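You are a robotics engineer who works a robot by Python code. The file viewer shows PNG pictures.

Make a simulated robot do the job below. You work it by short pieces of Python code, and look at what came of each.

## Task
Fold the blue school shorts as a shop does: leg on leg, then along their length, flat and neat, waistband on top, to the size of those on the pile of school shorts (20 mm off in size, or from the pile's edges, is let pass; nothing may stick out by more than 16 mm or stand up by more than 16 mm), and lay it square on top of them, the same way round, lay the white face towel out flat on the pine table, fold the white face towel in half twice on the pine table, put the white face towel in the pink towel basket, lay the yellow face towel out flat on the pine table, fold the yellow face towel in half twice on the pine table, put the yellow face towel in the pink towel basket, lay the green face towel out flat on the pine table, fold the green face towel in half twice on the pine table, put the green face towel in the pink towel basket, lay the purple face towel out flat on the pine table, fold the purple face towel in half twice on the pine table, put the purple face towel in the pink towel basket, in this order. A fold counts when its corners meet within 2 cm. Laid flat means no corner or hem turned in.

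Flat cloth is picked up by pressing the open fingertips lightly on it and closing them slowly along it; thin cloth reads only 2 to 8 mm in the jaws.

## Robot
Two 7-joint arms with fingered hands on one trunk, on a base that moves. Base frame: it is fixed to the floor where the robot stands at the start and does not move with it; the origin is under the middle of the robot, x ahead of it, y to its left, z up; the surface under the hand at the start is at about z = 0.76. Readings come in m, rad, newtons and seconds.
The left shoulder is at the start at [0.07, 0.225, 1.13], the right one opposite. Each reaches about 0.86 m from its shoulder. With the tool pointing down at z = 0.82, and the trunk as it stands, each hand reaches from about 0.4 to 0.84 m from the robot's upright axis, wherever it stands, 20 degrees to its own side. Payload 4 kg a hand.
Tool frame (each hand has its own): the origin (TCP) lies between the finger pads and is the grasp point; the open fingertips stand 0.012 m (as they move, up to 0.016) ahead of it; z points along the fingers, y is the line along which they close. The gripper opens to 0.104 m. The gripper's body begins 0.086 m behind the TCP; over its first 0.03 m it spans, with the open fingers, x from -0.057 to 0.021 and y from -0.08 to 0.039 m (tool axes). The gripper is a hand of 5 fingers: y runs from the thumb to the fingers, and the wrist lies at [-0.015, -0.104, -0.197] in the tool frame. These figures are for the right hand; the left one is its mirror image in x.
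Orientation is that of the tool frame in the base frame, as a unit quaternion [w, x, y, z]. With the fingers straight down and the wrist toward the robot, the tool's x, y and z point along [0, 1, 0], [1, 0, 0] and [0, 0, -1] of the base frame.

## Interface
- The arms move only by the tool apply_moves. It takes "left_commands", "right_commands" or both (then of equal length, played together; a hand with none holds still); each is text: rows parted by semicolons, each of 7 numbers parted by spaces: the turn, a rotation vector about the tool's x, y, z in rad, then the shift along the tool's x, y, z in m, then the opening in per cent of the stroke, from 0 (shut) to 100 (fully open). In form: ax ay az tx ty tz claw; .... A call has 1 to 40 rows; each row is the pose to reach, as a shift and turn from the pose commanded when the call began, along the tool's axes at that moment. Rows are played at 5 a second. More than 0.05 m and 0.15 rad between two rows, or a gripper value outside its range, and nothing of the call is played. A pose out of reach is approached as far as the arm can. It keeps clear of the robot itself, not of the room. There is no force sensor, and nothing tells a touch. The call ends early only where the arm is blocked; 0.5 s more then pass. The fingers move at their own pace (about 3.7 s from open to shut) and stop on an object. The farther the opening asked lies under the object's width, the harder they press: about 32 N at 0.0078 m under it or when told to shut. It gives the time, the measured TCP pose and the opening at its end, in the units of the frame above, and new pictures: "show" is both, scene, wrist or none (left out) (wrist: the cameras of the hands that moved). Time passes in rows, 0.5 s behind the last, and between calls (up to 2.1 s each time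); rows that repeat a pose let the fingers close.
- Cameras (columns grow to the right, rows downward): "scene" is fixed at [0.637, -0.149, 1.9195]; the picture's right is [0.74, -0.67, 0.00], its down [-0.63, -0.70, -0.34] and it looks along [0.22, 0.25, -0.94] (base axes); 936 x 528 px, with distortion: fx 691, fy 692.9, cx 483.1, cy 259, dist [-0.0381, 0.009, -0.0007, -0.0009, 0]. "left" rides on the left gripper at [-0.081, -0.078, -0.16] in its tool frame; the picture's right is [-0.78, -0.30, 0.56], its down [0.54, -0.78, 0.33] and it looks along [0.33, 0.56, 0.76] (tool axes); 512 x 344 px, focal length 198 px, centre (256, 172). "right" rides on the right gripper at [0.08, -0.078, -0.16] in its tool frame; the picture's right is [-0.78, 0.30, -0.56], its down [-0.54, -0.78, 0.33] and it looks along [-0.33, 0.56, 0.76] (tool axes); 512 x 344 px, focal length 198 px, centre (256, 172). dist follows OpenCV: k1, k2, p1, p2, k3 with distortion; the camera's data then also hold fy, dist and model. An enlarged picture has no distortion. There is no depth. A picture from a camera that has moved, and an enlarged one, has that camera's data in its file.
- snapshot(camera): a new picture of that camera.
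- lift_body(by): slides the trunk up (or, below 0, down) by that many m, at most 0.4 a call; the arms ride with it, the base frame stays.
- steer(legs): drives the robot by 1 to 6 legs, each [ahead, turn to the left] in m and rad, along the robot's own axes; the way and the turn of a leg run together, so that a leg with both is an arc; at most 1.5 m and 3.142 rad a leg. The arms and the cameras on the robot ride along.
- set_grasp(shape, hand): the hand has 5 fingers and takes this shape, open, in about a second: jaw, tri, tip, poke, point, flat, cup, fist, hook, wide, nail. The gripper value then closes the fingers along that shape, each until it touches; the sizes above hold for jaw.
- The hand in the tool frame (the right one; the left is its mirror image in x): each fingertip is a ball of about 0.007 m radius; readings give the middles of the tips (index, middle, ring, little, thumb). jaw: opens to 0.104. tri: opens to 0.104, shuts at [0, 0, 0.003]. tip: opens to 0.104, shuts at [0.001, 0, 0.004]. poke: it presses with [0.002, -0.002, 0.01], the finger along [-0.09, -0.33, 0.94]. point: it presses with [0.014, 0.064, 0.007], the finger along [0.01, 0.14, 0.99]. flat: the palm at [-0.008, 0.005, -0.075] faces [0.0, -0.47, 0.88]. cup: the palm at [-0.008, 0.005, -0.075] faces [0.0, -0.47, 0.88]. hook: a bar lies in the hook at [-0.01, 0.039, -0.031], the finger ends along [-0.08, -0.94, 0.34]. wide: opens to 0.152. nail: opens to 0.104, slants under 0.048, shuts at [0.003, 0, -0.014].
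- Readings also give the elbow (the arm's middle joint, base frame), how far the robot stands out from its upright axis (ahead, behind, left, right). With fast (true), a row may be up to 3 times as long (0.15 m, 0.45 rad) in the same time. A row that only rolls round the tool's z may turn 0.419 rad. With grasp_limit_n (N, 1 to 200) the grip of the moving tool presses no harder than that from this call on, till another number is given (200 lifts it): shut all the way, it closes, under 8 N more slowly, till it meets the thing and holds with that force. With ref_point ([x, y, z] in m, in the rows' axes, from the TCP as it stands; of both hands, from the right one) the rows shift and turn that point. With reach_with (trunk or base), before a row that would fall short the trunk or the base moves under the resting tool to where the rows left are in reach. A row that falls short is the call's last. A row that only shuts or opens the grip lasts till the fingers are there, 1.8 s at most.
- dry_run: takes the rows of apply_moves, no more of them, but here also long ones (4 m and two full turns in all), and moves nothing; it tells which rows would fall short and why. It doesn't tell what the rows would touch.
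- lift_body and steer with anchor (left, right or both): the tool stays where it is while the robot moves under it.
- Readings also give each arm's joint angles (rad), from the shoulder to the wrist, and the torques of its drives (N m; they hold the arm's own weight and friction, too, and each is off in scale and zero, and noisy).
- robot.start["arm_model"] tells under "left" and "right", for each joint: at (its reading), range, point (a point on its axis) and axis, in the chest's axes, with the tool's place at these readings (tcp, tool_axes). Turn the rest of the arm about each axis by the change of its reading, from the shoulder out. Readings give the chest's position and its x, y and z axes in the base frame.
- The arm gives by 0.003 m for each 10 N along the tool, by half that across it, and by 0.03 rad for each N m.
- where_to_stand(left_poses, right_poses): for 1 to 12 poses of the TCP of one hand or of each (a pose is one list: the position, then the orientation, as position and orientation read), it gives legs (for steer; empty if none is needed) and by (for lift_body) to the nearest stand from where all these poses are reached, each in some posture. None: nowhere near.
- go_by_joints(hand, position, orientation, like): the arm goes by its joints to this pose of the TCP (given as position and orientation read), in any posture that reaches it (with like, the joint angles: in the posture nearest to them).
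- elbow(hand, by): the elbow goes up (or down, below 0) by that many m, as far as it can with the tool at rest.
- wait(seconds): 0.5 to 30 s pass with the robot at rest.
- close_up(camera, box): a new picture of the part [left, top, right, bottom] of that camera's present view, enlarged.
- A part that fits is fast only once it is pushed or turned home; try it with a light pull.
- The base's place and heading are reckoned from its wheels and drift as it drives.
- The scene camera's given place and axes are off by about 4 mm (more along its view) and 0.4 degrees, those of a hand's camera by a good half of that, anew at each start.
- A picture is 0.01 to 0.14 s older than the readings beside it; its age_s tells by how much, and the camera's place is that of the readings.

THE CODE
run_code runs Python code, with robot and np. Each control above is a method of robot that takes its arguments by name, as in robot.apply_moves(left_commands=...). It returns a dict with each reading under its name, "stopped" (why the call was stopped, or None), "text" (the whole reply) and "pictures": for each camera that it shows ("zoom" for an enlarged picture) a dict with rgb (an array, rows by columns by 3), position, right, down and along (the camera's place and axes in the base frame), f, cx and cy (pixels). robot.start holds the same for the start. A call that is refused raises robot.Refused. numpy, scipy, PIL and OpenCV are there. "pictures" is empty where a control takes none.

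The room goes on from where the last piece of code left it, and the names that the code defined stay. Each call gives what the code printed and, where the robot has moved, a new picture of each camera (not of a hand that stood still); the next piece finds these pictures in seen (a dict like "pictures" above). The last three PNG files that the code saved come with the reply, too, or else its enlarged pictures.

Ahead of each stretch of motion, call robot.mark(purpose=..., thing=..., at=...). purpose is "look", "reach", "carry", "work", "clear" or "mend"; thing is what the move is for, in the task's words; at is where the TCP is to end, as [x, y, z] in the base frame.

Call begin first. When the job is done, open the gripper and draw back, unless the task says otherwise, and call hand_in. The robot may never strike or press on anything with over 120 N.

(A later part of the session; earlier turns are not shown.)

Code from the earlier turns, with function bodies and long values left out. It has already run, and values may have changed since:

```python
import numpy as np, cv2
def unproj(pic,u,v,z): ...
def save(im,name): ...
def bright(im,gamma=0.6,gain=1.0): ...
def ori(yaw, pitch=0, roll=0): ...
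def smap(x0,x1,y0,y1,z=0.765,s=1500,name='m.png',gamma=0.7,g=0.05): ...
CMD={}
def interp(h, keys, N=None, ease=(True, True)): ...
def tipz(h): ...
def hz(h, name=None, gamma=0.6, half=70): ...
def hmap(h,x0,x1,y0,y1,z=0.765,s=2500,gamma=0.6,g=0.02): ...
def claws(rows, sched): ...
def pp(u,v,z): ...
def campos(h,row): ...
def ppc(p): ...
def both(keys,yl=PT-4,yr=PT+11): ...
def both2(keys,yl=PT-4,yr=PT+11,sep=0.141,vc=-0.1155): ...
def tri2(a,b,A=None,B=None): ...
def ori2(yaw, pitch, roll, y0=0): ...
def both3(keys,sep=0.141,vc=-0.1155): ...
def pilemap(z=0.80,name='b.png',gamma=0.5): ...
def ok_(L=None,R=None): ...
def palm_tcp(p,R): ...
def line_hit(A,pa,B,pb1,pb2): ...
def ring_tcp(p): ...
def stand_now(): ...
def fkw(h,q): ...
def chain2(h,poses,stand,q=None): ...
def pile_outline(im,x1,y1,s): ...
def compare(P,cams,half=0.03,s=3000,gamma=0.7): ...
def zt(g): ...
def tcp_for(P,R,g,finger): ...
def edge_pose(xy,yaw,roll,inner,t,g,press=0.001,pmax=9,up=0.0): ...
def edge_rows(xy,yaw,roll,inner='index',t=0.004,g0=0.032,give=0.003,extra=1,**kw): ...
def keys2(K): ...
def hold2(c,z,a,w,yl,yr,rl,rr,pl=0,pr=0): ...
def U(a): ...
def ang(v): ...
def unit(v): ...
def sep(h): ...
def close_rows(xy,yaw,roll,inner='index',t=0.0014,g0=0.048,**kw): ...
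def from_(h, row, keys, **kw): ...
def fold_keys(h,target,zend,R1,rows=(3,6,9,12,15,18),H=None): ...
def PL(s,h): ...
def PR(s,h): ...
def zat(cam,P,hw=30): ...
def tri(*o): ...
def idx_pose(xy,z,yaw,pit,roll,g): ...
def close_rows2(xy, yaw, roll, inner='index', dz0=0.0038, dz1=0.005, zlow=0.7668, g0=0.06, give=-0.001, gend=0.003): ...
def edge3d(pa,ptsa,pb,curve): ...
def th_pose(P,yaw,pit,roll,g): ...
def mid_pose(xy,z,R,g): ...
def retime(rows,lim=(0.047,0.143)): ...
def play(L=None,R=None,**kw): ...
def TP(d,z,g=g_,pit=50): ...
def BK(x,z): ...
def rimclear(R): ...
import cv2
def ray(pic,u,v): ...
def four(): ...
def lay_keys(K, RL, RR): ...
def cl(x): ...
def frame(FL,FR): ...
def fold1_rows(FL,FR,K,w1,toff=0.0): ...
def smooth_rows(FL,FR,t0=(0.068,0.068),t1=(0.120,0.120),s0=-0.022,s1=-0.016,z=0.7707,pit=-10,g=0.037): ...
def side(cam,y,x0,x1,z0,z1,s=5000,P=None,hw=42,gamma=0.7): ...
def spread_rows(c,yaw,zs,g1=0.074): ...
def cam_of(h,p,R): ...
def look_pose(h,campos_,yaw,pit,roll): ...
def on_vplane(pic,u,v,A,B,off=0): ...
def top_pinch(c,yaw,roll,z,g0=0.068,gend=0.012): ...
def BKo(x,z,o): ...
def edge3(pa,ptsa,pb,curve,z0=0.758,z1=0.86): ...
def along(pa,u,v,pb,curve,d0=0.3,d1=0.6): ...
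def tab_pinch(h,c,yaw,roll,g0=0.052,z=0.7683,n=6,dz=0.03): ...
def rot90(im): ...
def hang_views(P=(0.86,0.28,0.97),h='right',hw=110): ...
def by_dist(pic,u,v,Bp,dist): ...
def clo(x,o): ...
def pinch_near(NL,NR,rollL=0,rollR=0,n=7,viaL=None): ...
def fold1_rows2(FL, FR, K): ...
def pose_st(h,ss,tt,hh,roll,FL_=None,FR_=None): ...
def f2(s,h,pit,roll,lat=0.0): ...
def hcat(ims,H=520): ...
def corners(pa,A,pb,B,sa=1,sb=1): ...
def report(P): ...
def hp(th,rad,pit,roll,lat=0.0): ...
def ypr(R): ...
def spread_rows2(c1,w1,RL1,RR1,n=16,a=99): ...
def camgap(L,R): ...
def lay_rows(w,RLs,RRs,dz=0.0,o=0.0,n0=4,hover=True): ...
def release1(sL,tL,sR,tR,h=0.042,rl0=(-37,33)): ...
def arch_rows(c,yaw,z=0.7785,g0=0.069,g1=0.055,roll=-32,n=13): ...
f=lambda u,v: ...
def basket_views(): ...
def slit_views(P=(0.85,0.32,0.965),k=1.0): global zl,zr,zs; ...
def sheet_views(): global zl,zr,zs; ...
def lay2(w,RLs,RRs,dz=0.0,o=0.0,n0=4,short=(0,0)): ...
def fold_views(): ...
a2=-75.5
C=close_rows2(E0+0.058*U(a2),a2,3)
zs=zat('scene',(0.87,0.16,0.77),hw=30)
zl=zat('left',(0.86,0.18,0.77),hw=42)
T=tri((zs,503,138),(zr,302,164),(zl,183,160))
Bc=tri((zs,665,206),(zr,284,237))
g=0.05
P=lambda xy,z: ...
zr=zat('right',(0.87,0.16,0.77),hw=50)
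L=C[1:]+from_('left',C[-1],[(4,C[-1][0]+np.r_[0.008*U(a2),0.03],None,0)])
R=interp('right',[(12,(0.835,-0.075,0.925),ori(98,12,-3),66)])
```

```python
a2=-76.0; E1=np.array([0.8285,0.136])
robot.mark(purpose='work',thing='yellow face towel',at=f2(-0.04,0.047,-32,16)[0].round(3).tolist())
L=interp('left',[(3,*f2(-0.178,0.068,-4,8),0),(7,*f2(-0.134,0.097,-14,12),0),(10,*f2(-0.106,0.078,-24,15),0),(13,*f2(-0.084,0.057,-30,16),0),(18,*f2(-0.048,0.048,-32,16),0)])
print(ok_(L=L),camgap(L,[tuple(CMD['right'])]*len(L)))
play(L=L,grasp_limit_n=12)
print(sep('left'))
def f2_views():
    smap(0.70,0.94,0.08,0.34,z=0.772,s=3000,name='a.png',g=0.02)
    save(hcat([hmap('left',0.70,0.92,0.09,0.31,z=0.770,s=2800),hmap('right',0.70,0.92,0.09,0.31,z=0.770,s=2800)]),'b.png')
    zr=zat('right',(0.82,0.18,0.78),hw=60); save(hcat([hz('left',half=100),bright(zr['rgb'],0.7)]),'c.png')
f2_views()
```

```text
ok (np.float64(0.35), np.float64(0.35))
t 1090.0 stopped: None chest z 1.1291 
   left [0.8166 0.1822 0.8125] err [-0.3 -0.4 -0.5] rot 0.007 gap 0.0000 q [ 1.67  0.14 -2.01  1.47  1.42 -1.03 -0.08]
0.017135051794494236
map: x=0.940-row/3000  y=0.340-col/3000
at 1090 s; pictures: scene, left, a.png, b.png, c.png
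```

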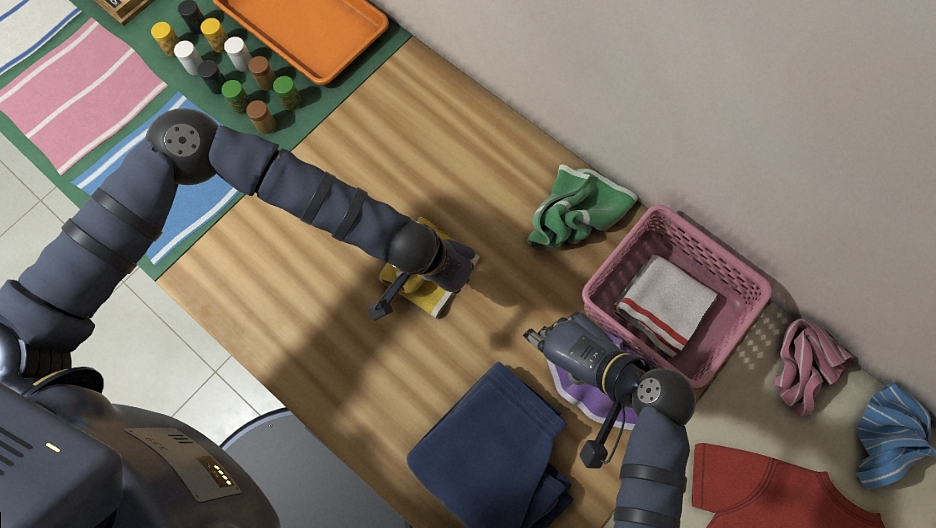

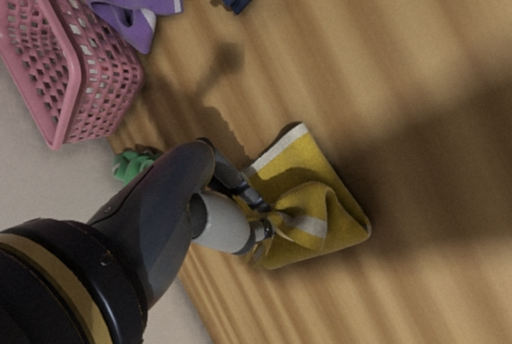

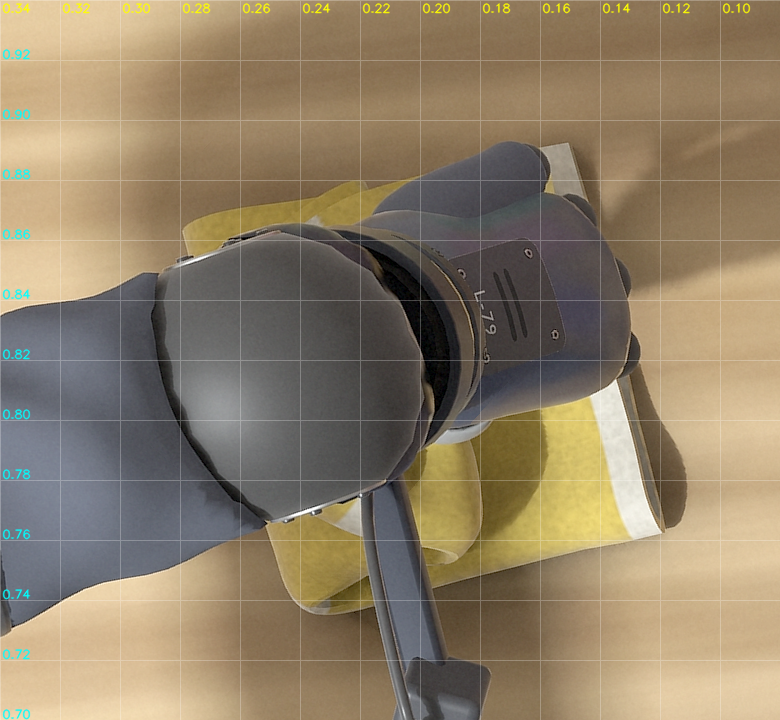

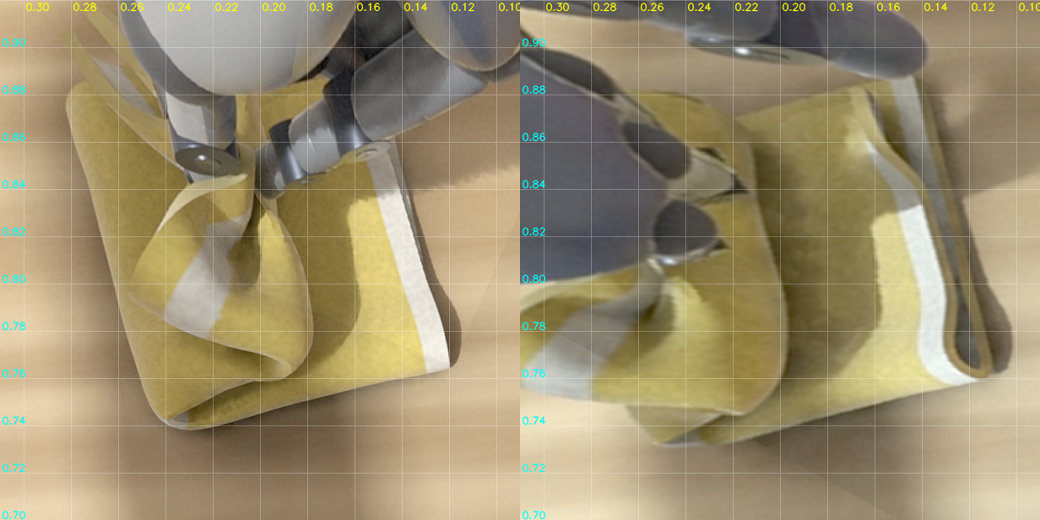

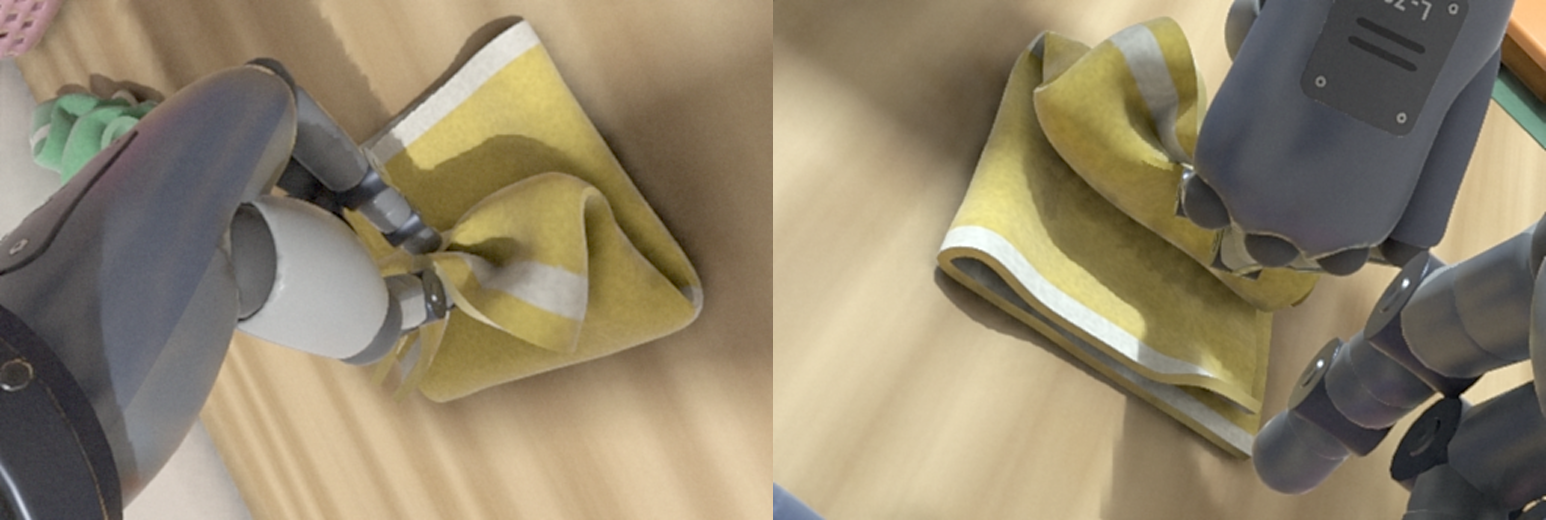

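```python
L=interp('left',[(4,*f2(-0.066,0.046,-34,16),0)])
play(L=L,grasp_limit_n=12)
f2_views()
```

```text
t 1091.2 stopped: None chest z 1.1291 
   left [0.8119 0.1996 0.8106] err [-0.6 -0.4 -0.4] rot 0.003 gap 0.0000 q [ 1.67  0.17 -2.02  1.49  1.41 -1.05 -0.08]
map: x=0.940-row/3000  y=0.340-col/3000
at 1092 s; pictures: scene, left, a.png, b.png, c.png
```

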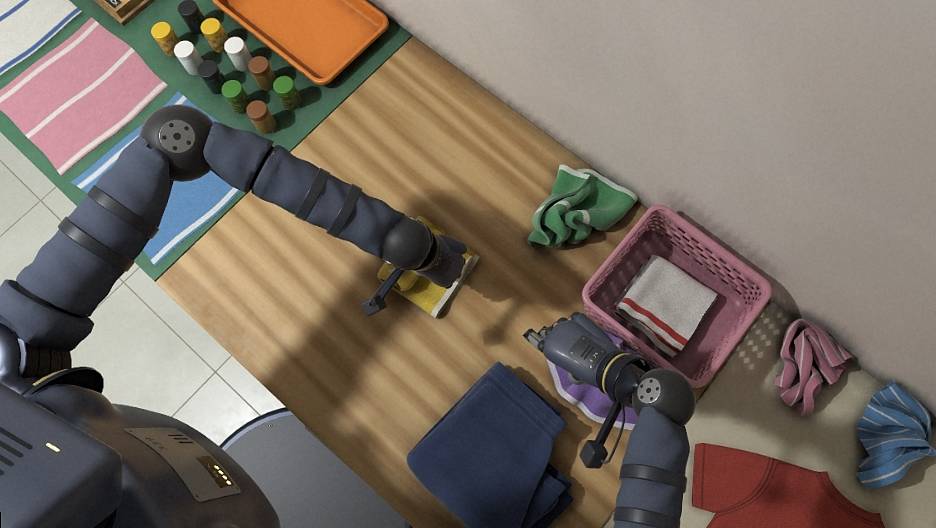

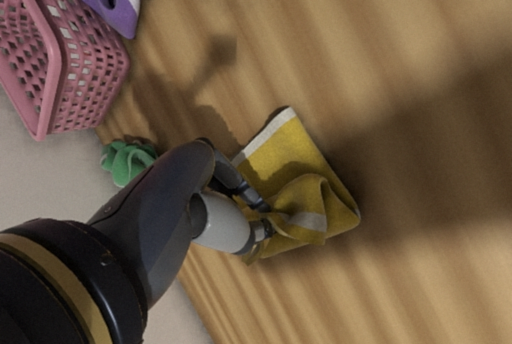

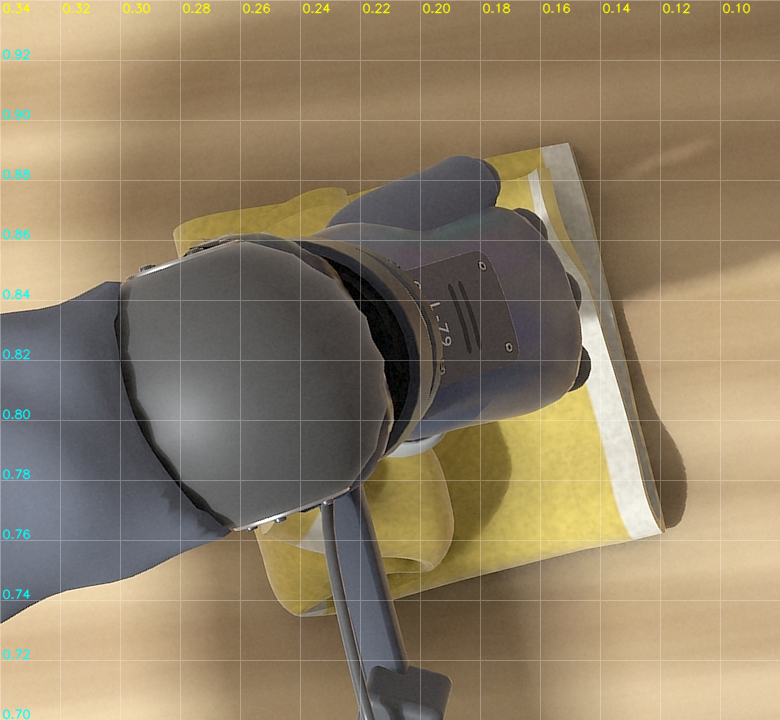

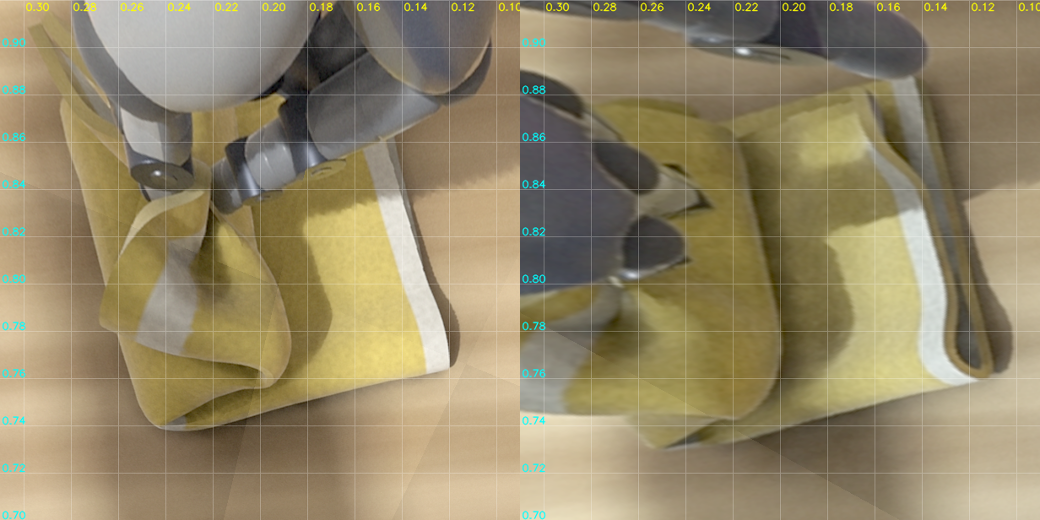

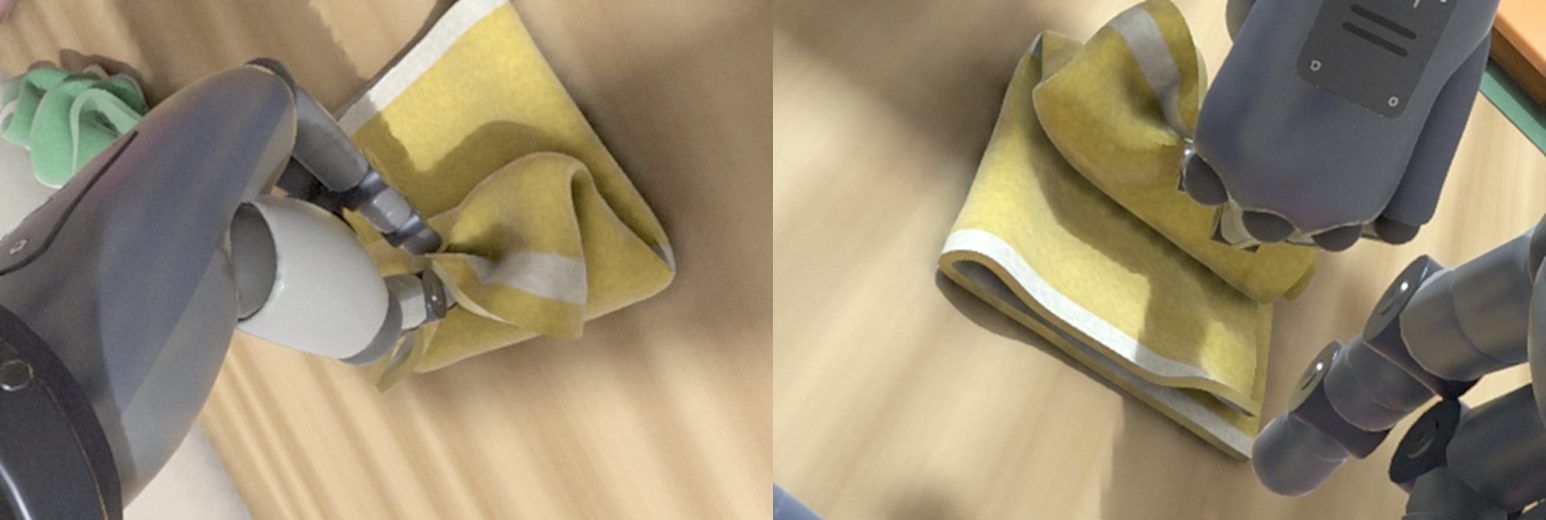

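```python
robot.mark(purpose='clear',thing='yellow face towel',at=[0.80,0.30,0.90])
L=claws(interp('left',[(5,*f2(-0.064,0.049,-32,16),60),(9,*f2(-0.054,0.054,-28,15),60),(14,*f2(-0.034,0.078,-20,13),60),(18,*f2(-0.06,0.118,-8,10),60),(24,(0.79,0.30,0.90),ori(-62,3,8),60)]),{0:60})
print(ok_(L=L),camgap(L,[tuple(CMD['right'])]*len(L)))
play(L=L,grasp_limit_n=12)
f2_views()
```

```text
ok (np.float64(0.362), np.float64(0.535))
t 1096.8 stopped: None chest z 1.1283 
   left [0.7898 0.3002 0.8993] err [-0.2  0.2 -0.7] rot 0.004 gap 0.0644 q [ 1.62  0.88 -1.75  1.83  1.7  -0.73 -0.42]
map: x=0.940-row/3000  y=0.340-col/3000
at 1097 s; pictures: scene, left, a.png, b.png, c.png
```

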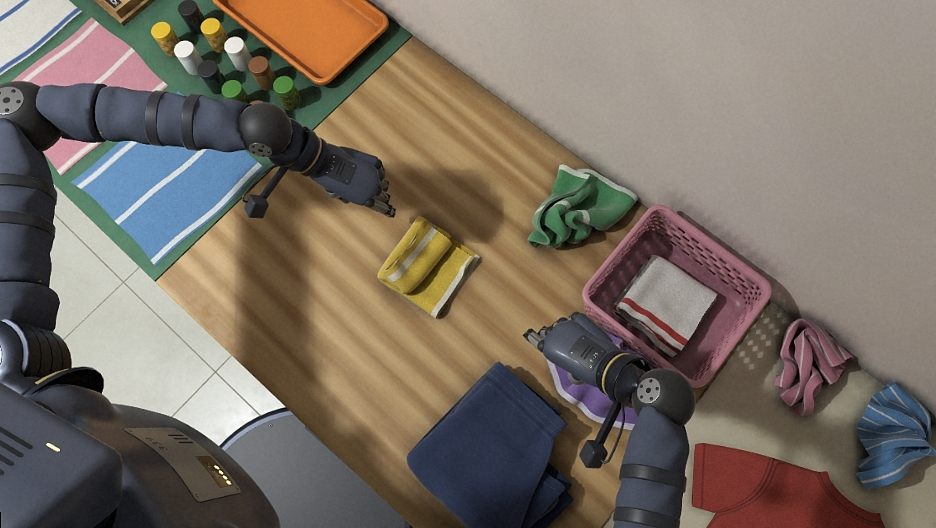

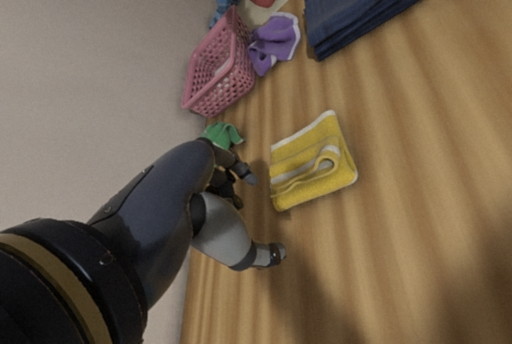

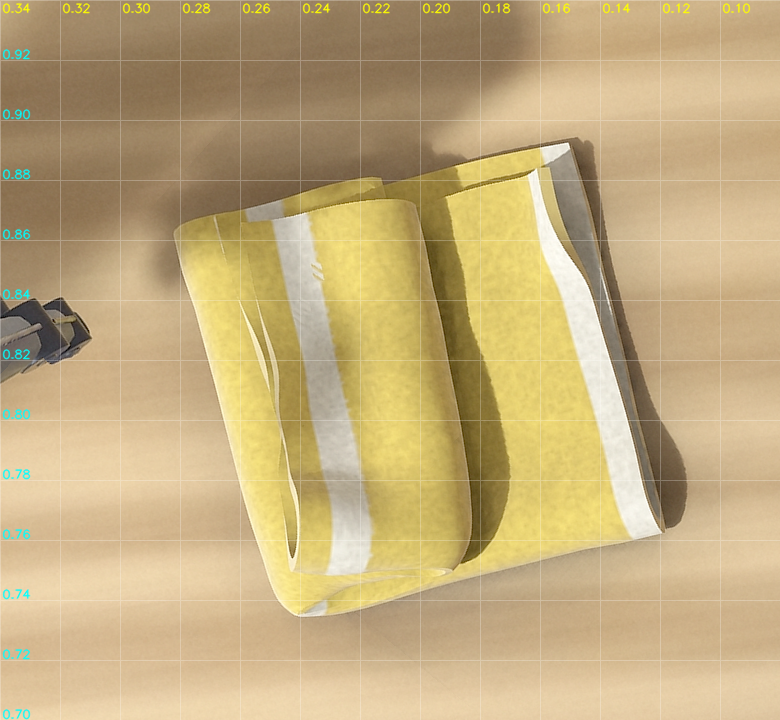

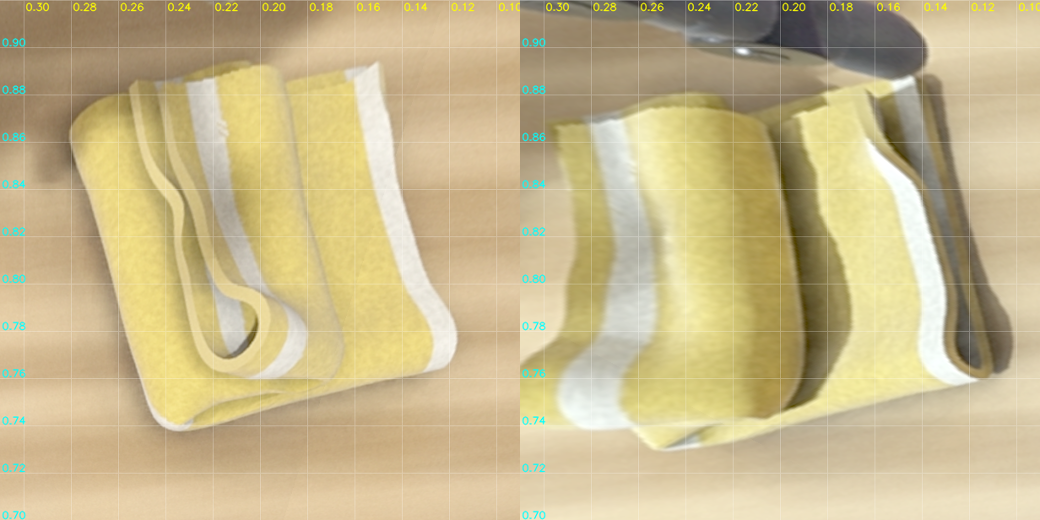

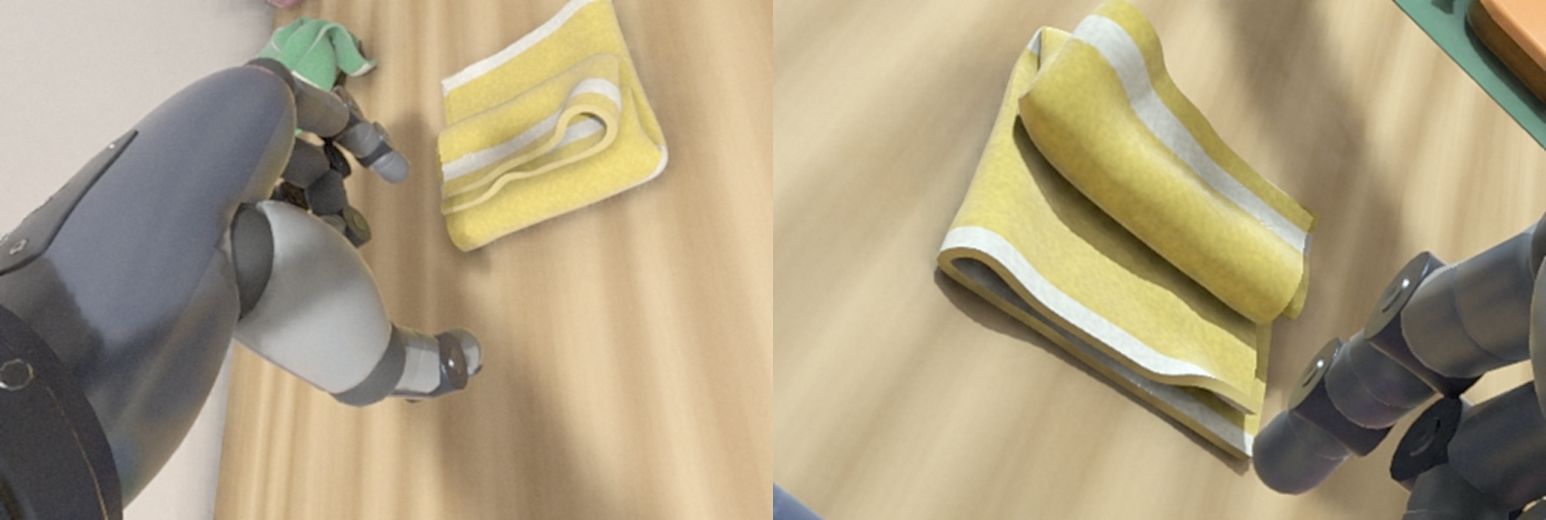

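```python
robot.mark(purpose='mend',thing='yellow face towel',at=[0.83,0.15,0.84])
g=0.078
TP=lambda s,z,pit=22: th_pose(np.r_[E1+s*U(a2)-0.004*U(a2+90),z],a2,pit,6,g)
L=interp('left',[(6,*TP(-0.136,0.815),75),(9,*TP(-0.125,0.7915),75),(11,*TP(-0.113,0.7945),75),(13,*TP(-0.099,0.803),75),(15,*TP(-0.081,0.812),75),(17,*TP(-0.062,0.819),75),(19,*TP(-0.048,0.828),75),(22,*TP(-0.06,0.87,16),70)])
print(ok_(L=L),camgap(L,[tuple(CMD['right'])]*len(L)), L[-4][0])
play(L=L,grasp_limit_n=12)
f2_views()
```

```text
ok (np.float64(0.446), np.float64(0.446)) [0.8214 0.1393 0.848 ]
t 1101.6 stopped: None chest z 1.1291 
   left [0.8187 0.1494 0.8845] err [-0.7  0.2 -0.9] rot 0.001 gap 0.0739 q [ 1.47  0.56 -1.68  1.6   2.01 -0.58 -0.81]
map: x=0.940-row/3000  y=0.340-col/3000
at 1102 s; pictures: scene, left, a.png, b.png, c.png
```

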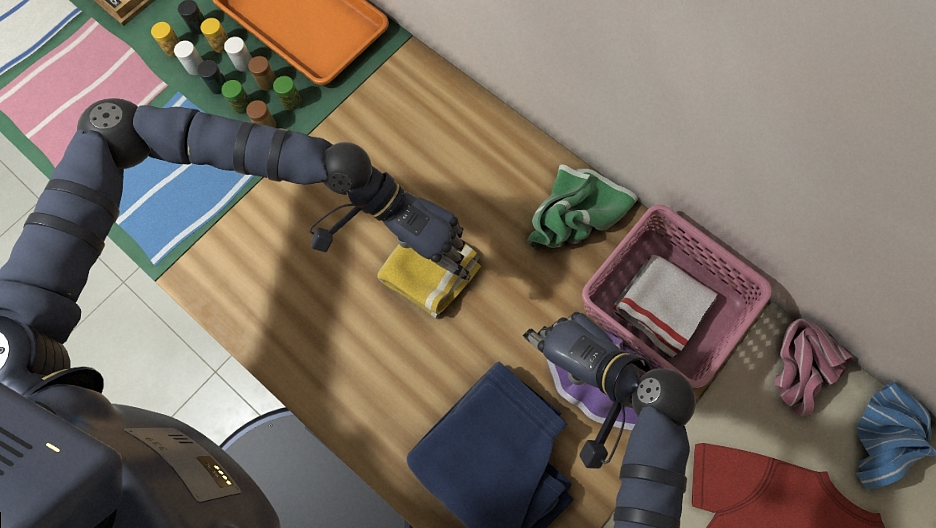

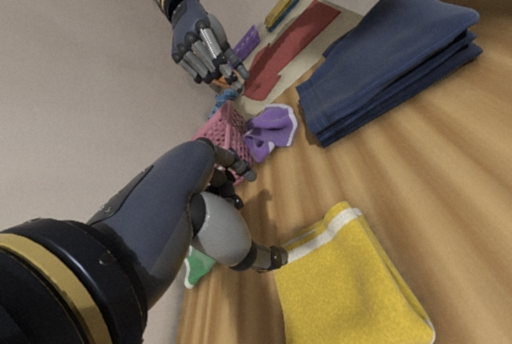

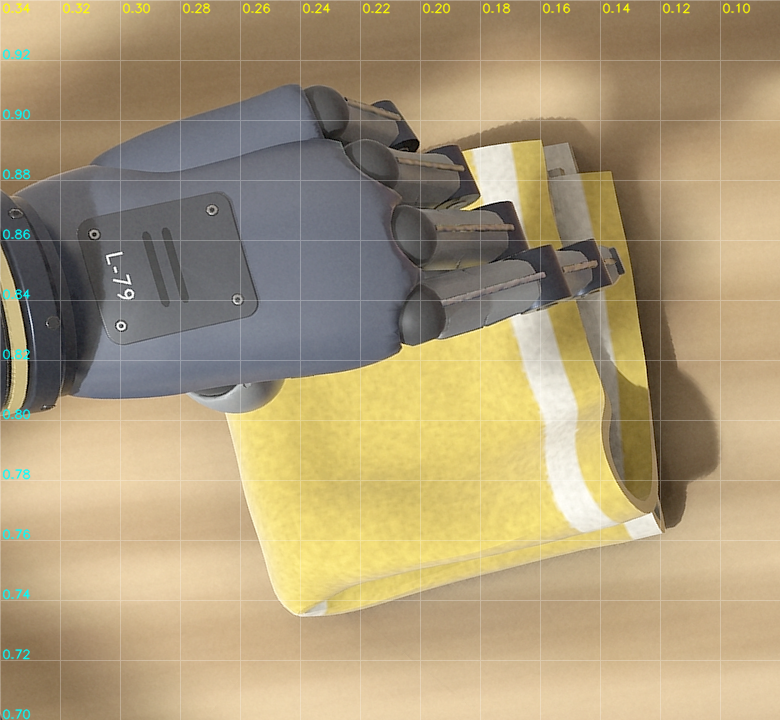

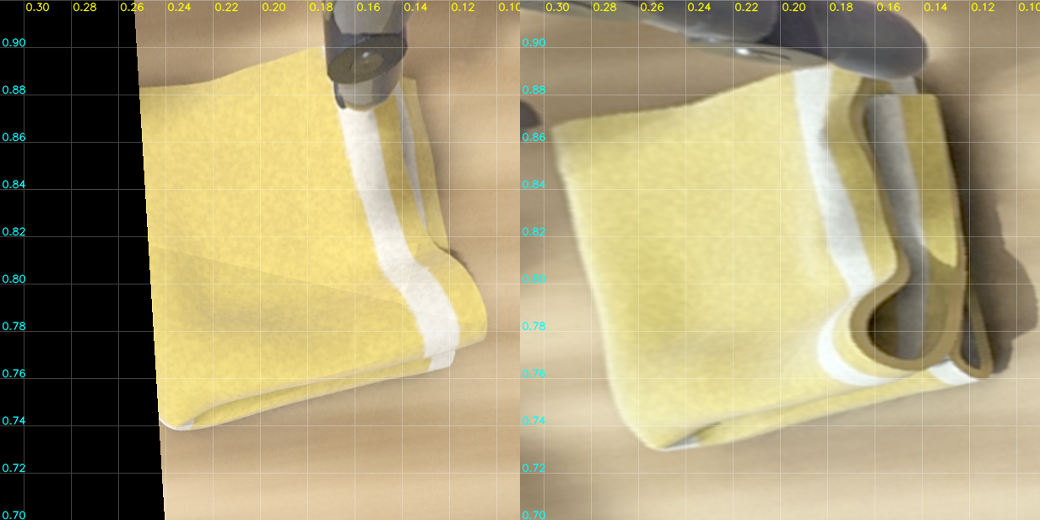

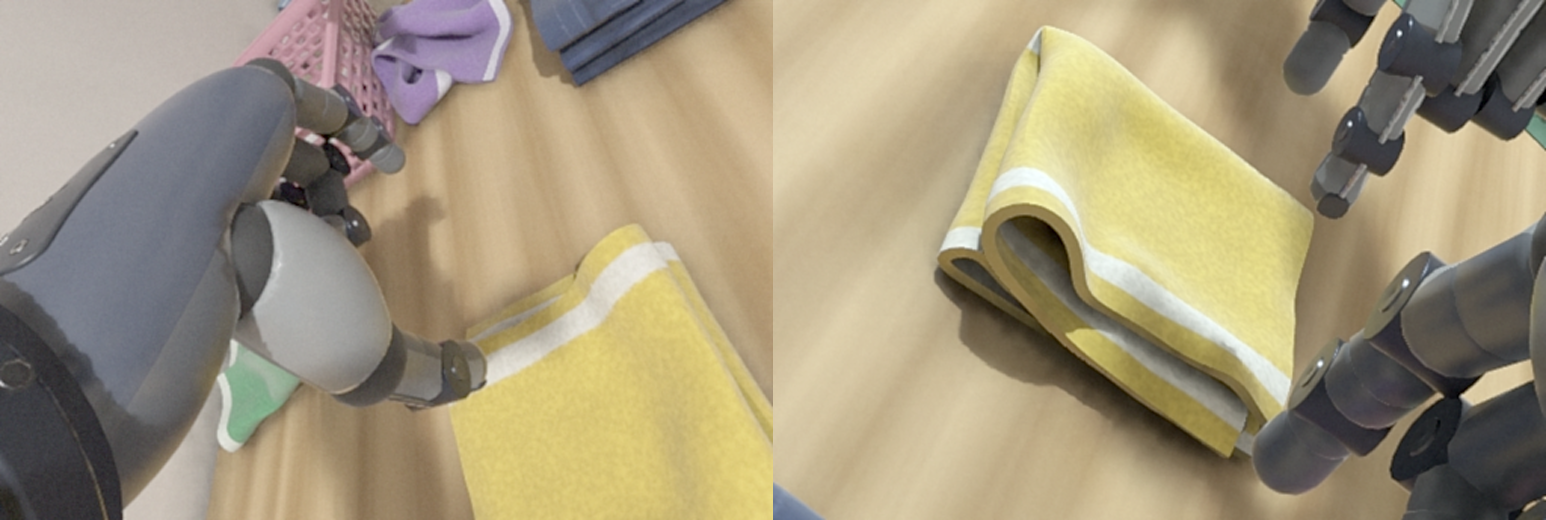

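```python
zs=zat('scene',(0.885,0.15,0.775),hw=22); zr=zat('right',(0.88,0.15,0.775),hw=42); zl=zat('left',(0.87,0.15,0.775),hw=50)
save(bright(zs['rgb'],0.7),'a.png'); save(cv2.resize(bright(zr['rgb'],0.7),None,fx=2,fy=2,interpolation=cv2.INTER_CUBIC),'b.png'); save(cv2.resize(bright(zl['rgb'],0.7),None,fx=2,fy=2,interpolation=cv2.INTER_CUBIC),'c.png')
```

```text
at 1102 s; pictures: a.png, b.png, c.png
```

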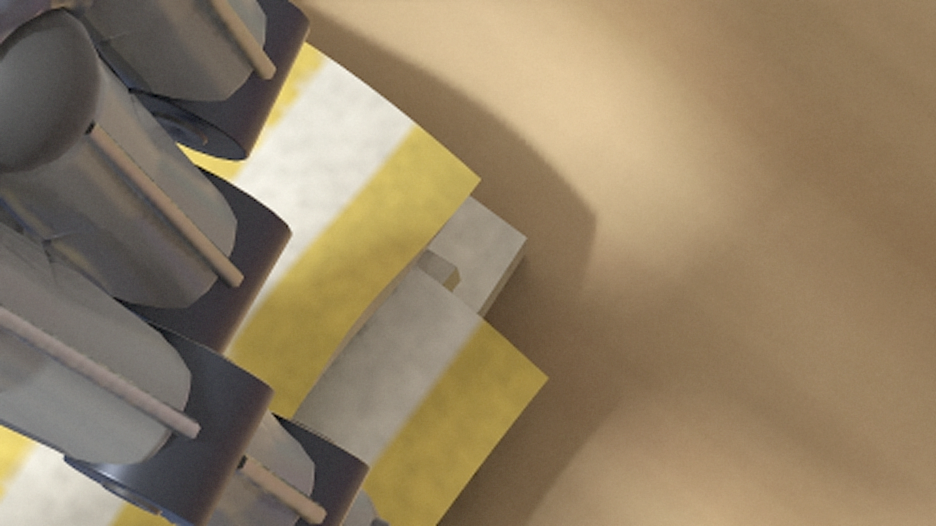

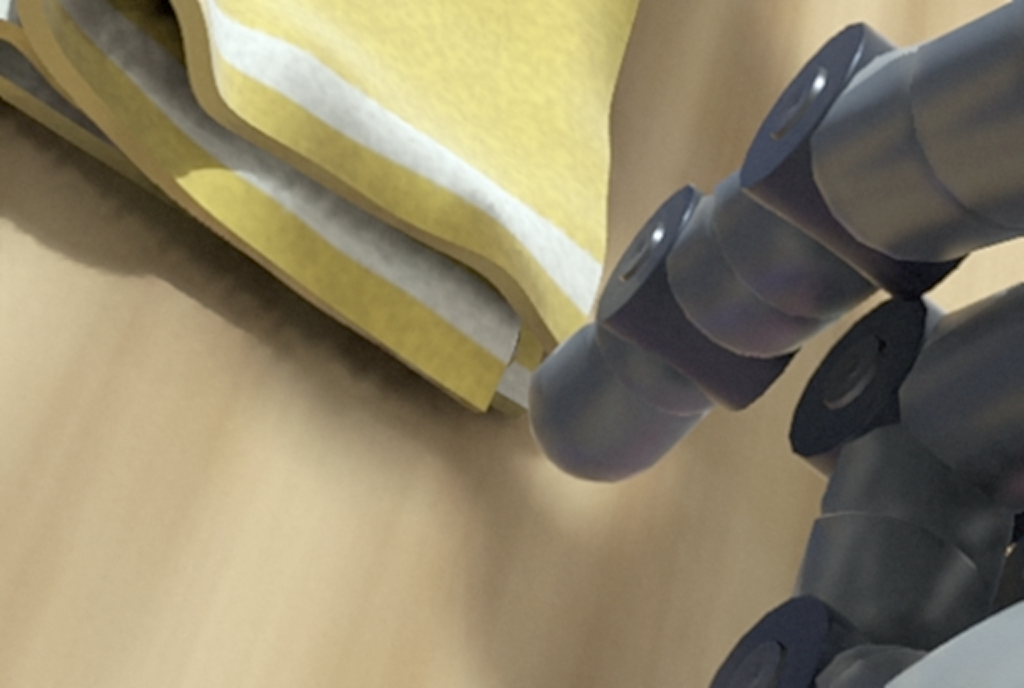

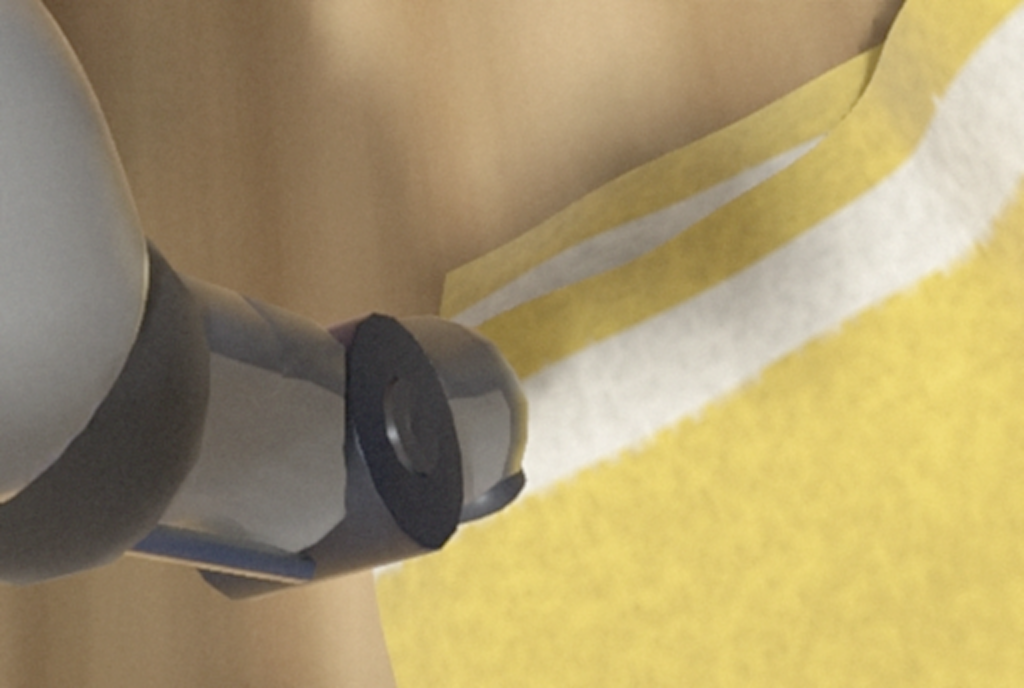

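```python
C3=tri((zs,548,377),(zr,243,205),(zl,222,137)); print('3',C3, tri((zs,548,377),(zr,243,205)))
print('4 stripe edge',tri((zs,415,127),(zr,295,158)),'4 stripe in',tri((zs,325,55),(zr,301,134),(zl,187,287)))
C1=unproj(zs,527,238,0.763); C2=unproj(zs,455,270,0.770)
for z in (0.772,0.776,0.78): print('4',unproj(zs,480,180,z))
print('1',C1,'2',C2)
```

```text
3 (array([0.8825, 0.1359, 0.7717]), np.float64(0.002575791468330118)) (array([0.8824, 0.1373, 0.7686]), np.float64(0.0013432100785171377))
4 stripe edge (array([0.8894, 0.1676, 0.7788]), np.float64(0.0010723391048569116)) 4 stripe in (array([0.8868, 0.1784, 0.7834]), np.float64(0.0024823129562407576))
4 [0.8932 0.1594 0.772 ]
4 [0.8923 0.1583 0.776 ]
4 [0.8914 0.1572 0.78  ]
1 [0.8946 0.1529 0.763 ] 2 [0.8842 0.1537 0.77  ]
at 1102 s; pictures: none, as the robot has not moved
```

```python
O1=np.array([0.8946,0.1529]); sv=U(-76); tv=U(14)
W=lambda s,t,z: np.r_[O1+sv*s/1000+tv*t/1000,z]
def two_tips(Pi,Pt,roll=0):
    d=Pi-Pt; g=np.linalg.norm(d)-0.017; R=ori(ang(d[:2]),np.degrees(np.arcsin(d[2]/np.linalg.norm(d))),roll)
    return tcp_for(Pi,R,g,'index'),R,g/0.104*100
p0=two_tips(W(7.5,-30,0.770),W(-17,-98,0.7825),-6); p1=two_tips(W(5,-17,0.770),W(-14,-113,0.782),-6)
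print(p0[0],ypr(p0[1]),p0[2],p1[0],ypr(p1[1]),p1[2])
robot.mark(purpose='mend',thing='yellow face towel',at=p0[0].round(3).tolist())
L=interp('left',[(10,p0[0]+[0,0,0.036],p0[1],p0[2])])
old=CMD['left']; L2=from_('left',L[-1],[(4,*p0),(12,*p1)])
print(ok_(L=L+L2),camgap(L,[tuple(CMD['right'])]*len(L)))
play(L=L,grasp_limit_n=12)
T=tipz('left'); print([( (T[i][:2]-O1)@sv*1000,(T[i][:2]-O1)@tv*1000) for i in (0,4)])
f2_views()
```

```text
[0.8319 0.1429 0.7791] [-5.8 -9.8 -6. ] 54.184511145337645 [0.8307 0.1424 0.7784] [ 2.8 -7.  -6. ] 78.45685742851796
ok (np.float64(0.29), np.float64(0.29))
t 1104.3 stopped: None chest z 1.1293 
   left [0.8318 0.1429 0.8147] err [-0.1 -0.  -0.4] rot 0.005 gap 0.0564 q [ 1.69  0.22 -2.06  1.54  1.24 -0.82  1.31]
   left tips [[0.8647, 0.1382, 0.805], [0.8376, 0.1565, 0.8602], [0.8376, 0.1731, 0.868], [0.7955, 0.1468, 0.8177]]
[(np.float64(7.014301800629551), np.float64(-32.559216158856565)), (np.float64(-18.036569206988215), np.float64(-97.65829690045133))]
map: x=0.940-row/3000  y=0.340-col/3000
at 1104 s; pictures: scene, left, a.png, b.png, c.png
```

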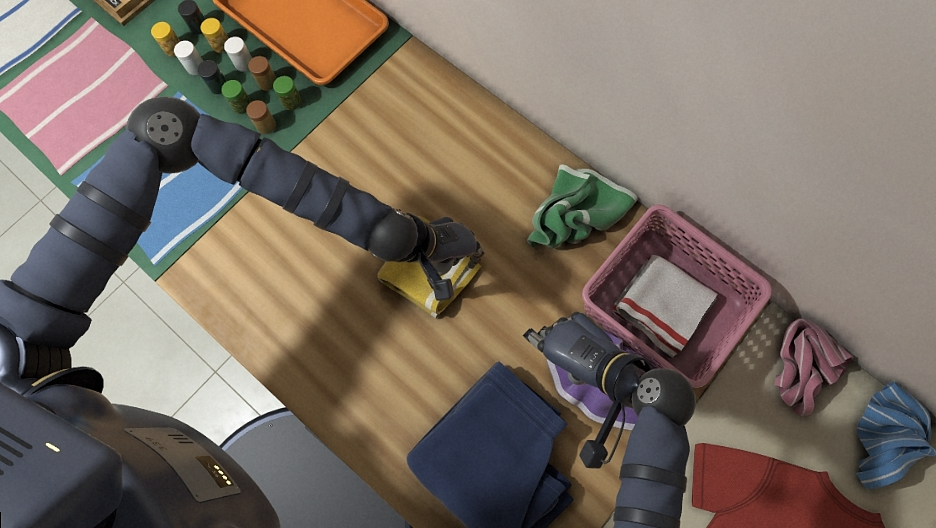

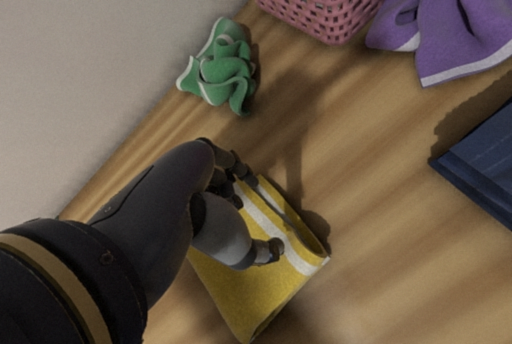

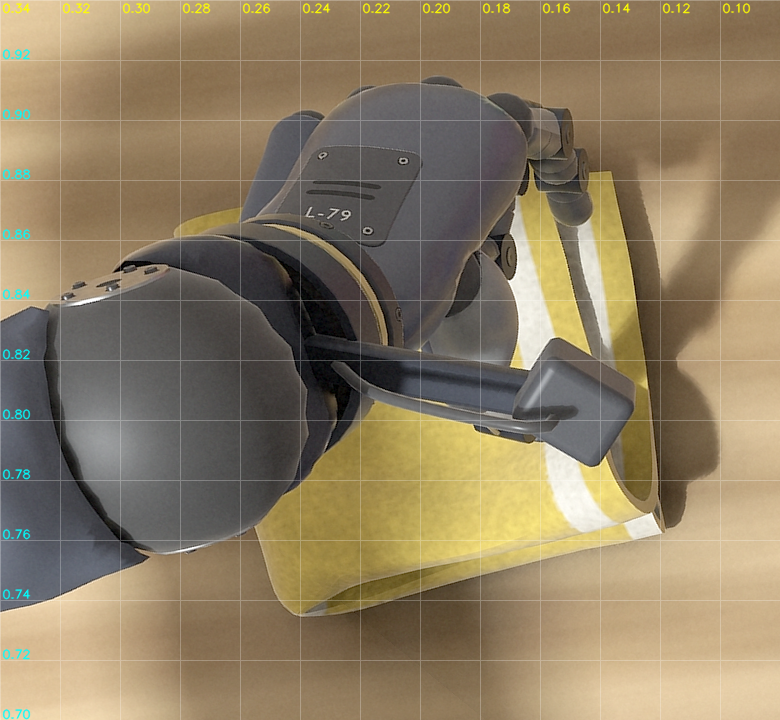

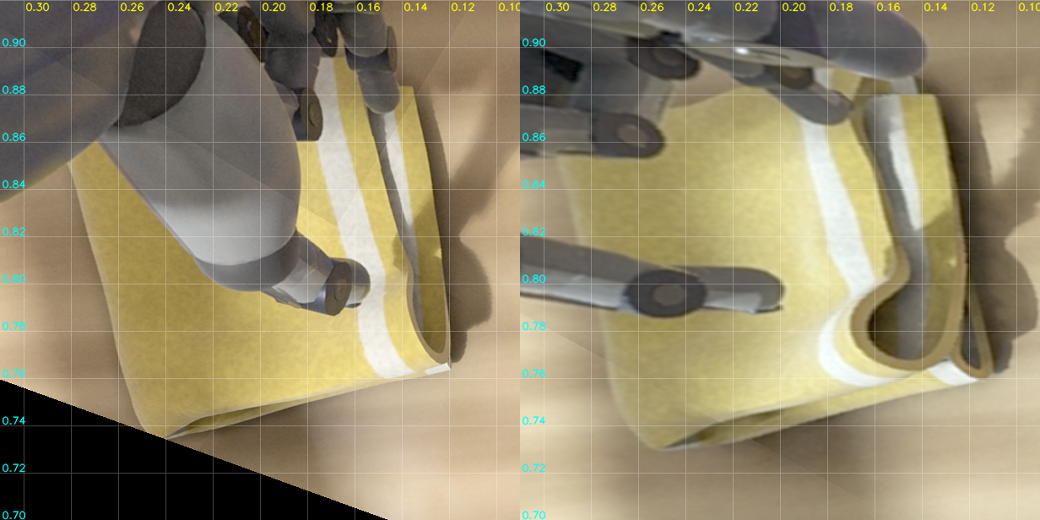

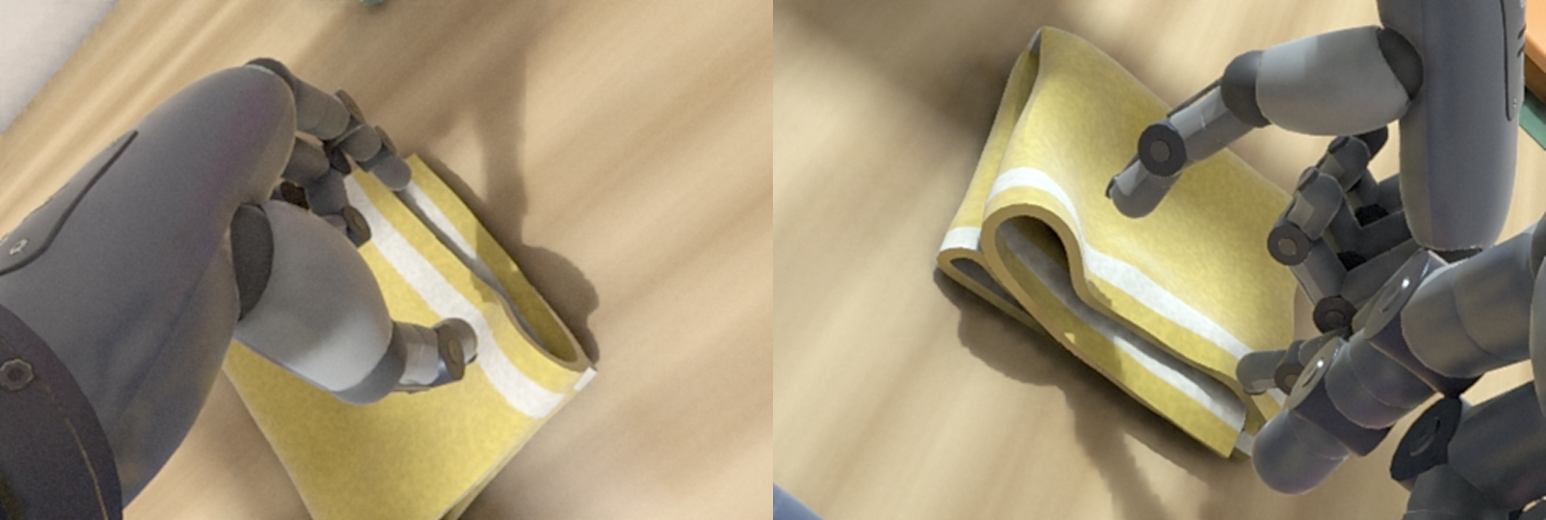

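```python
L=interp('left',[(5,*p0),(6,*p0),(14,*p1),(15,*p1)])
play(L=L,grasp_limit_n=12)
T=tipz('left'); print([( (T[i][:2]-O1)@sv*1000,(T[i][:2]-O1)@tv*1000) for i in (0,4)])
f2_views()
```

```text
t 1107.7 stopped: None chest z 1.1319 
   left [0.8321 0.1419 0.7805] err [ 1.4 -0.5  2.1] rot 0.008 gap 0.0743 q [ 1.56  0.21 -2.02  1.55  0.98 -0.92  1.58]
   left tips [[0.866, 0.1415, 0.7716], [0.833, 0.1566, 0.83], [0.8305, 0.1728, 0.8354], [0.7969, 0.1387, 0.7803]]
[(np.float64(4.105448013261161), np.float64(-30.453542740991466)), (np.float64(-9.852234770063932), np.float64(-98.19513935968875))]
map: x=0.940-row/3000  y=0.340-col/3000
at 1108 s; pictures: scene, left, a.png, b.png, c.png
```

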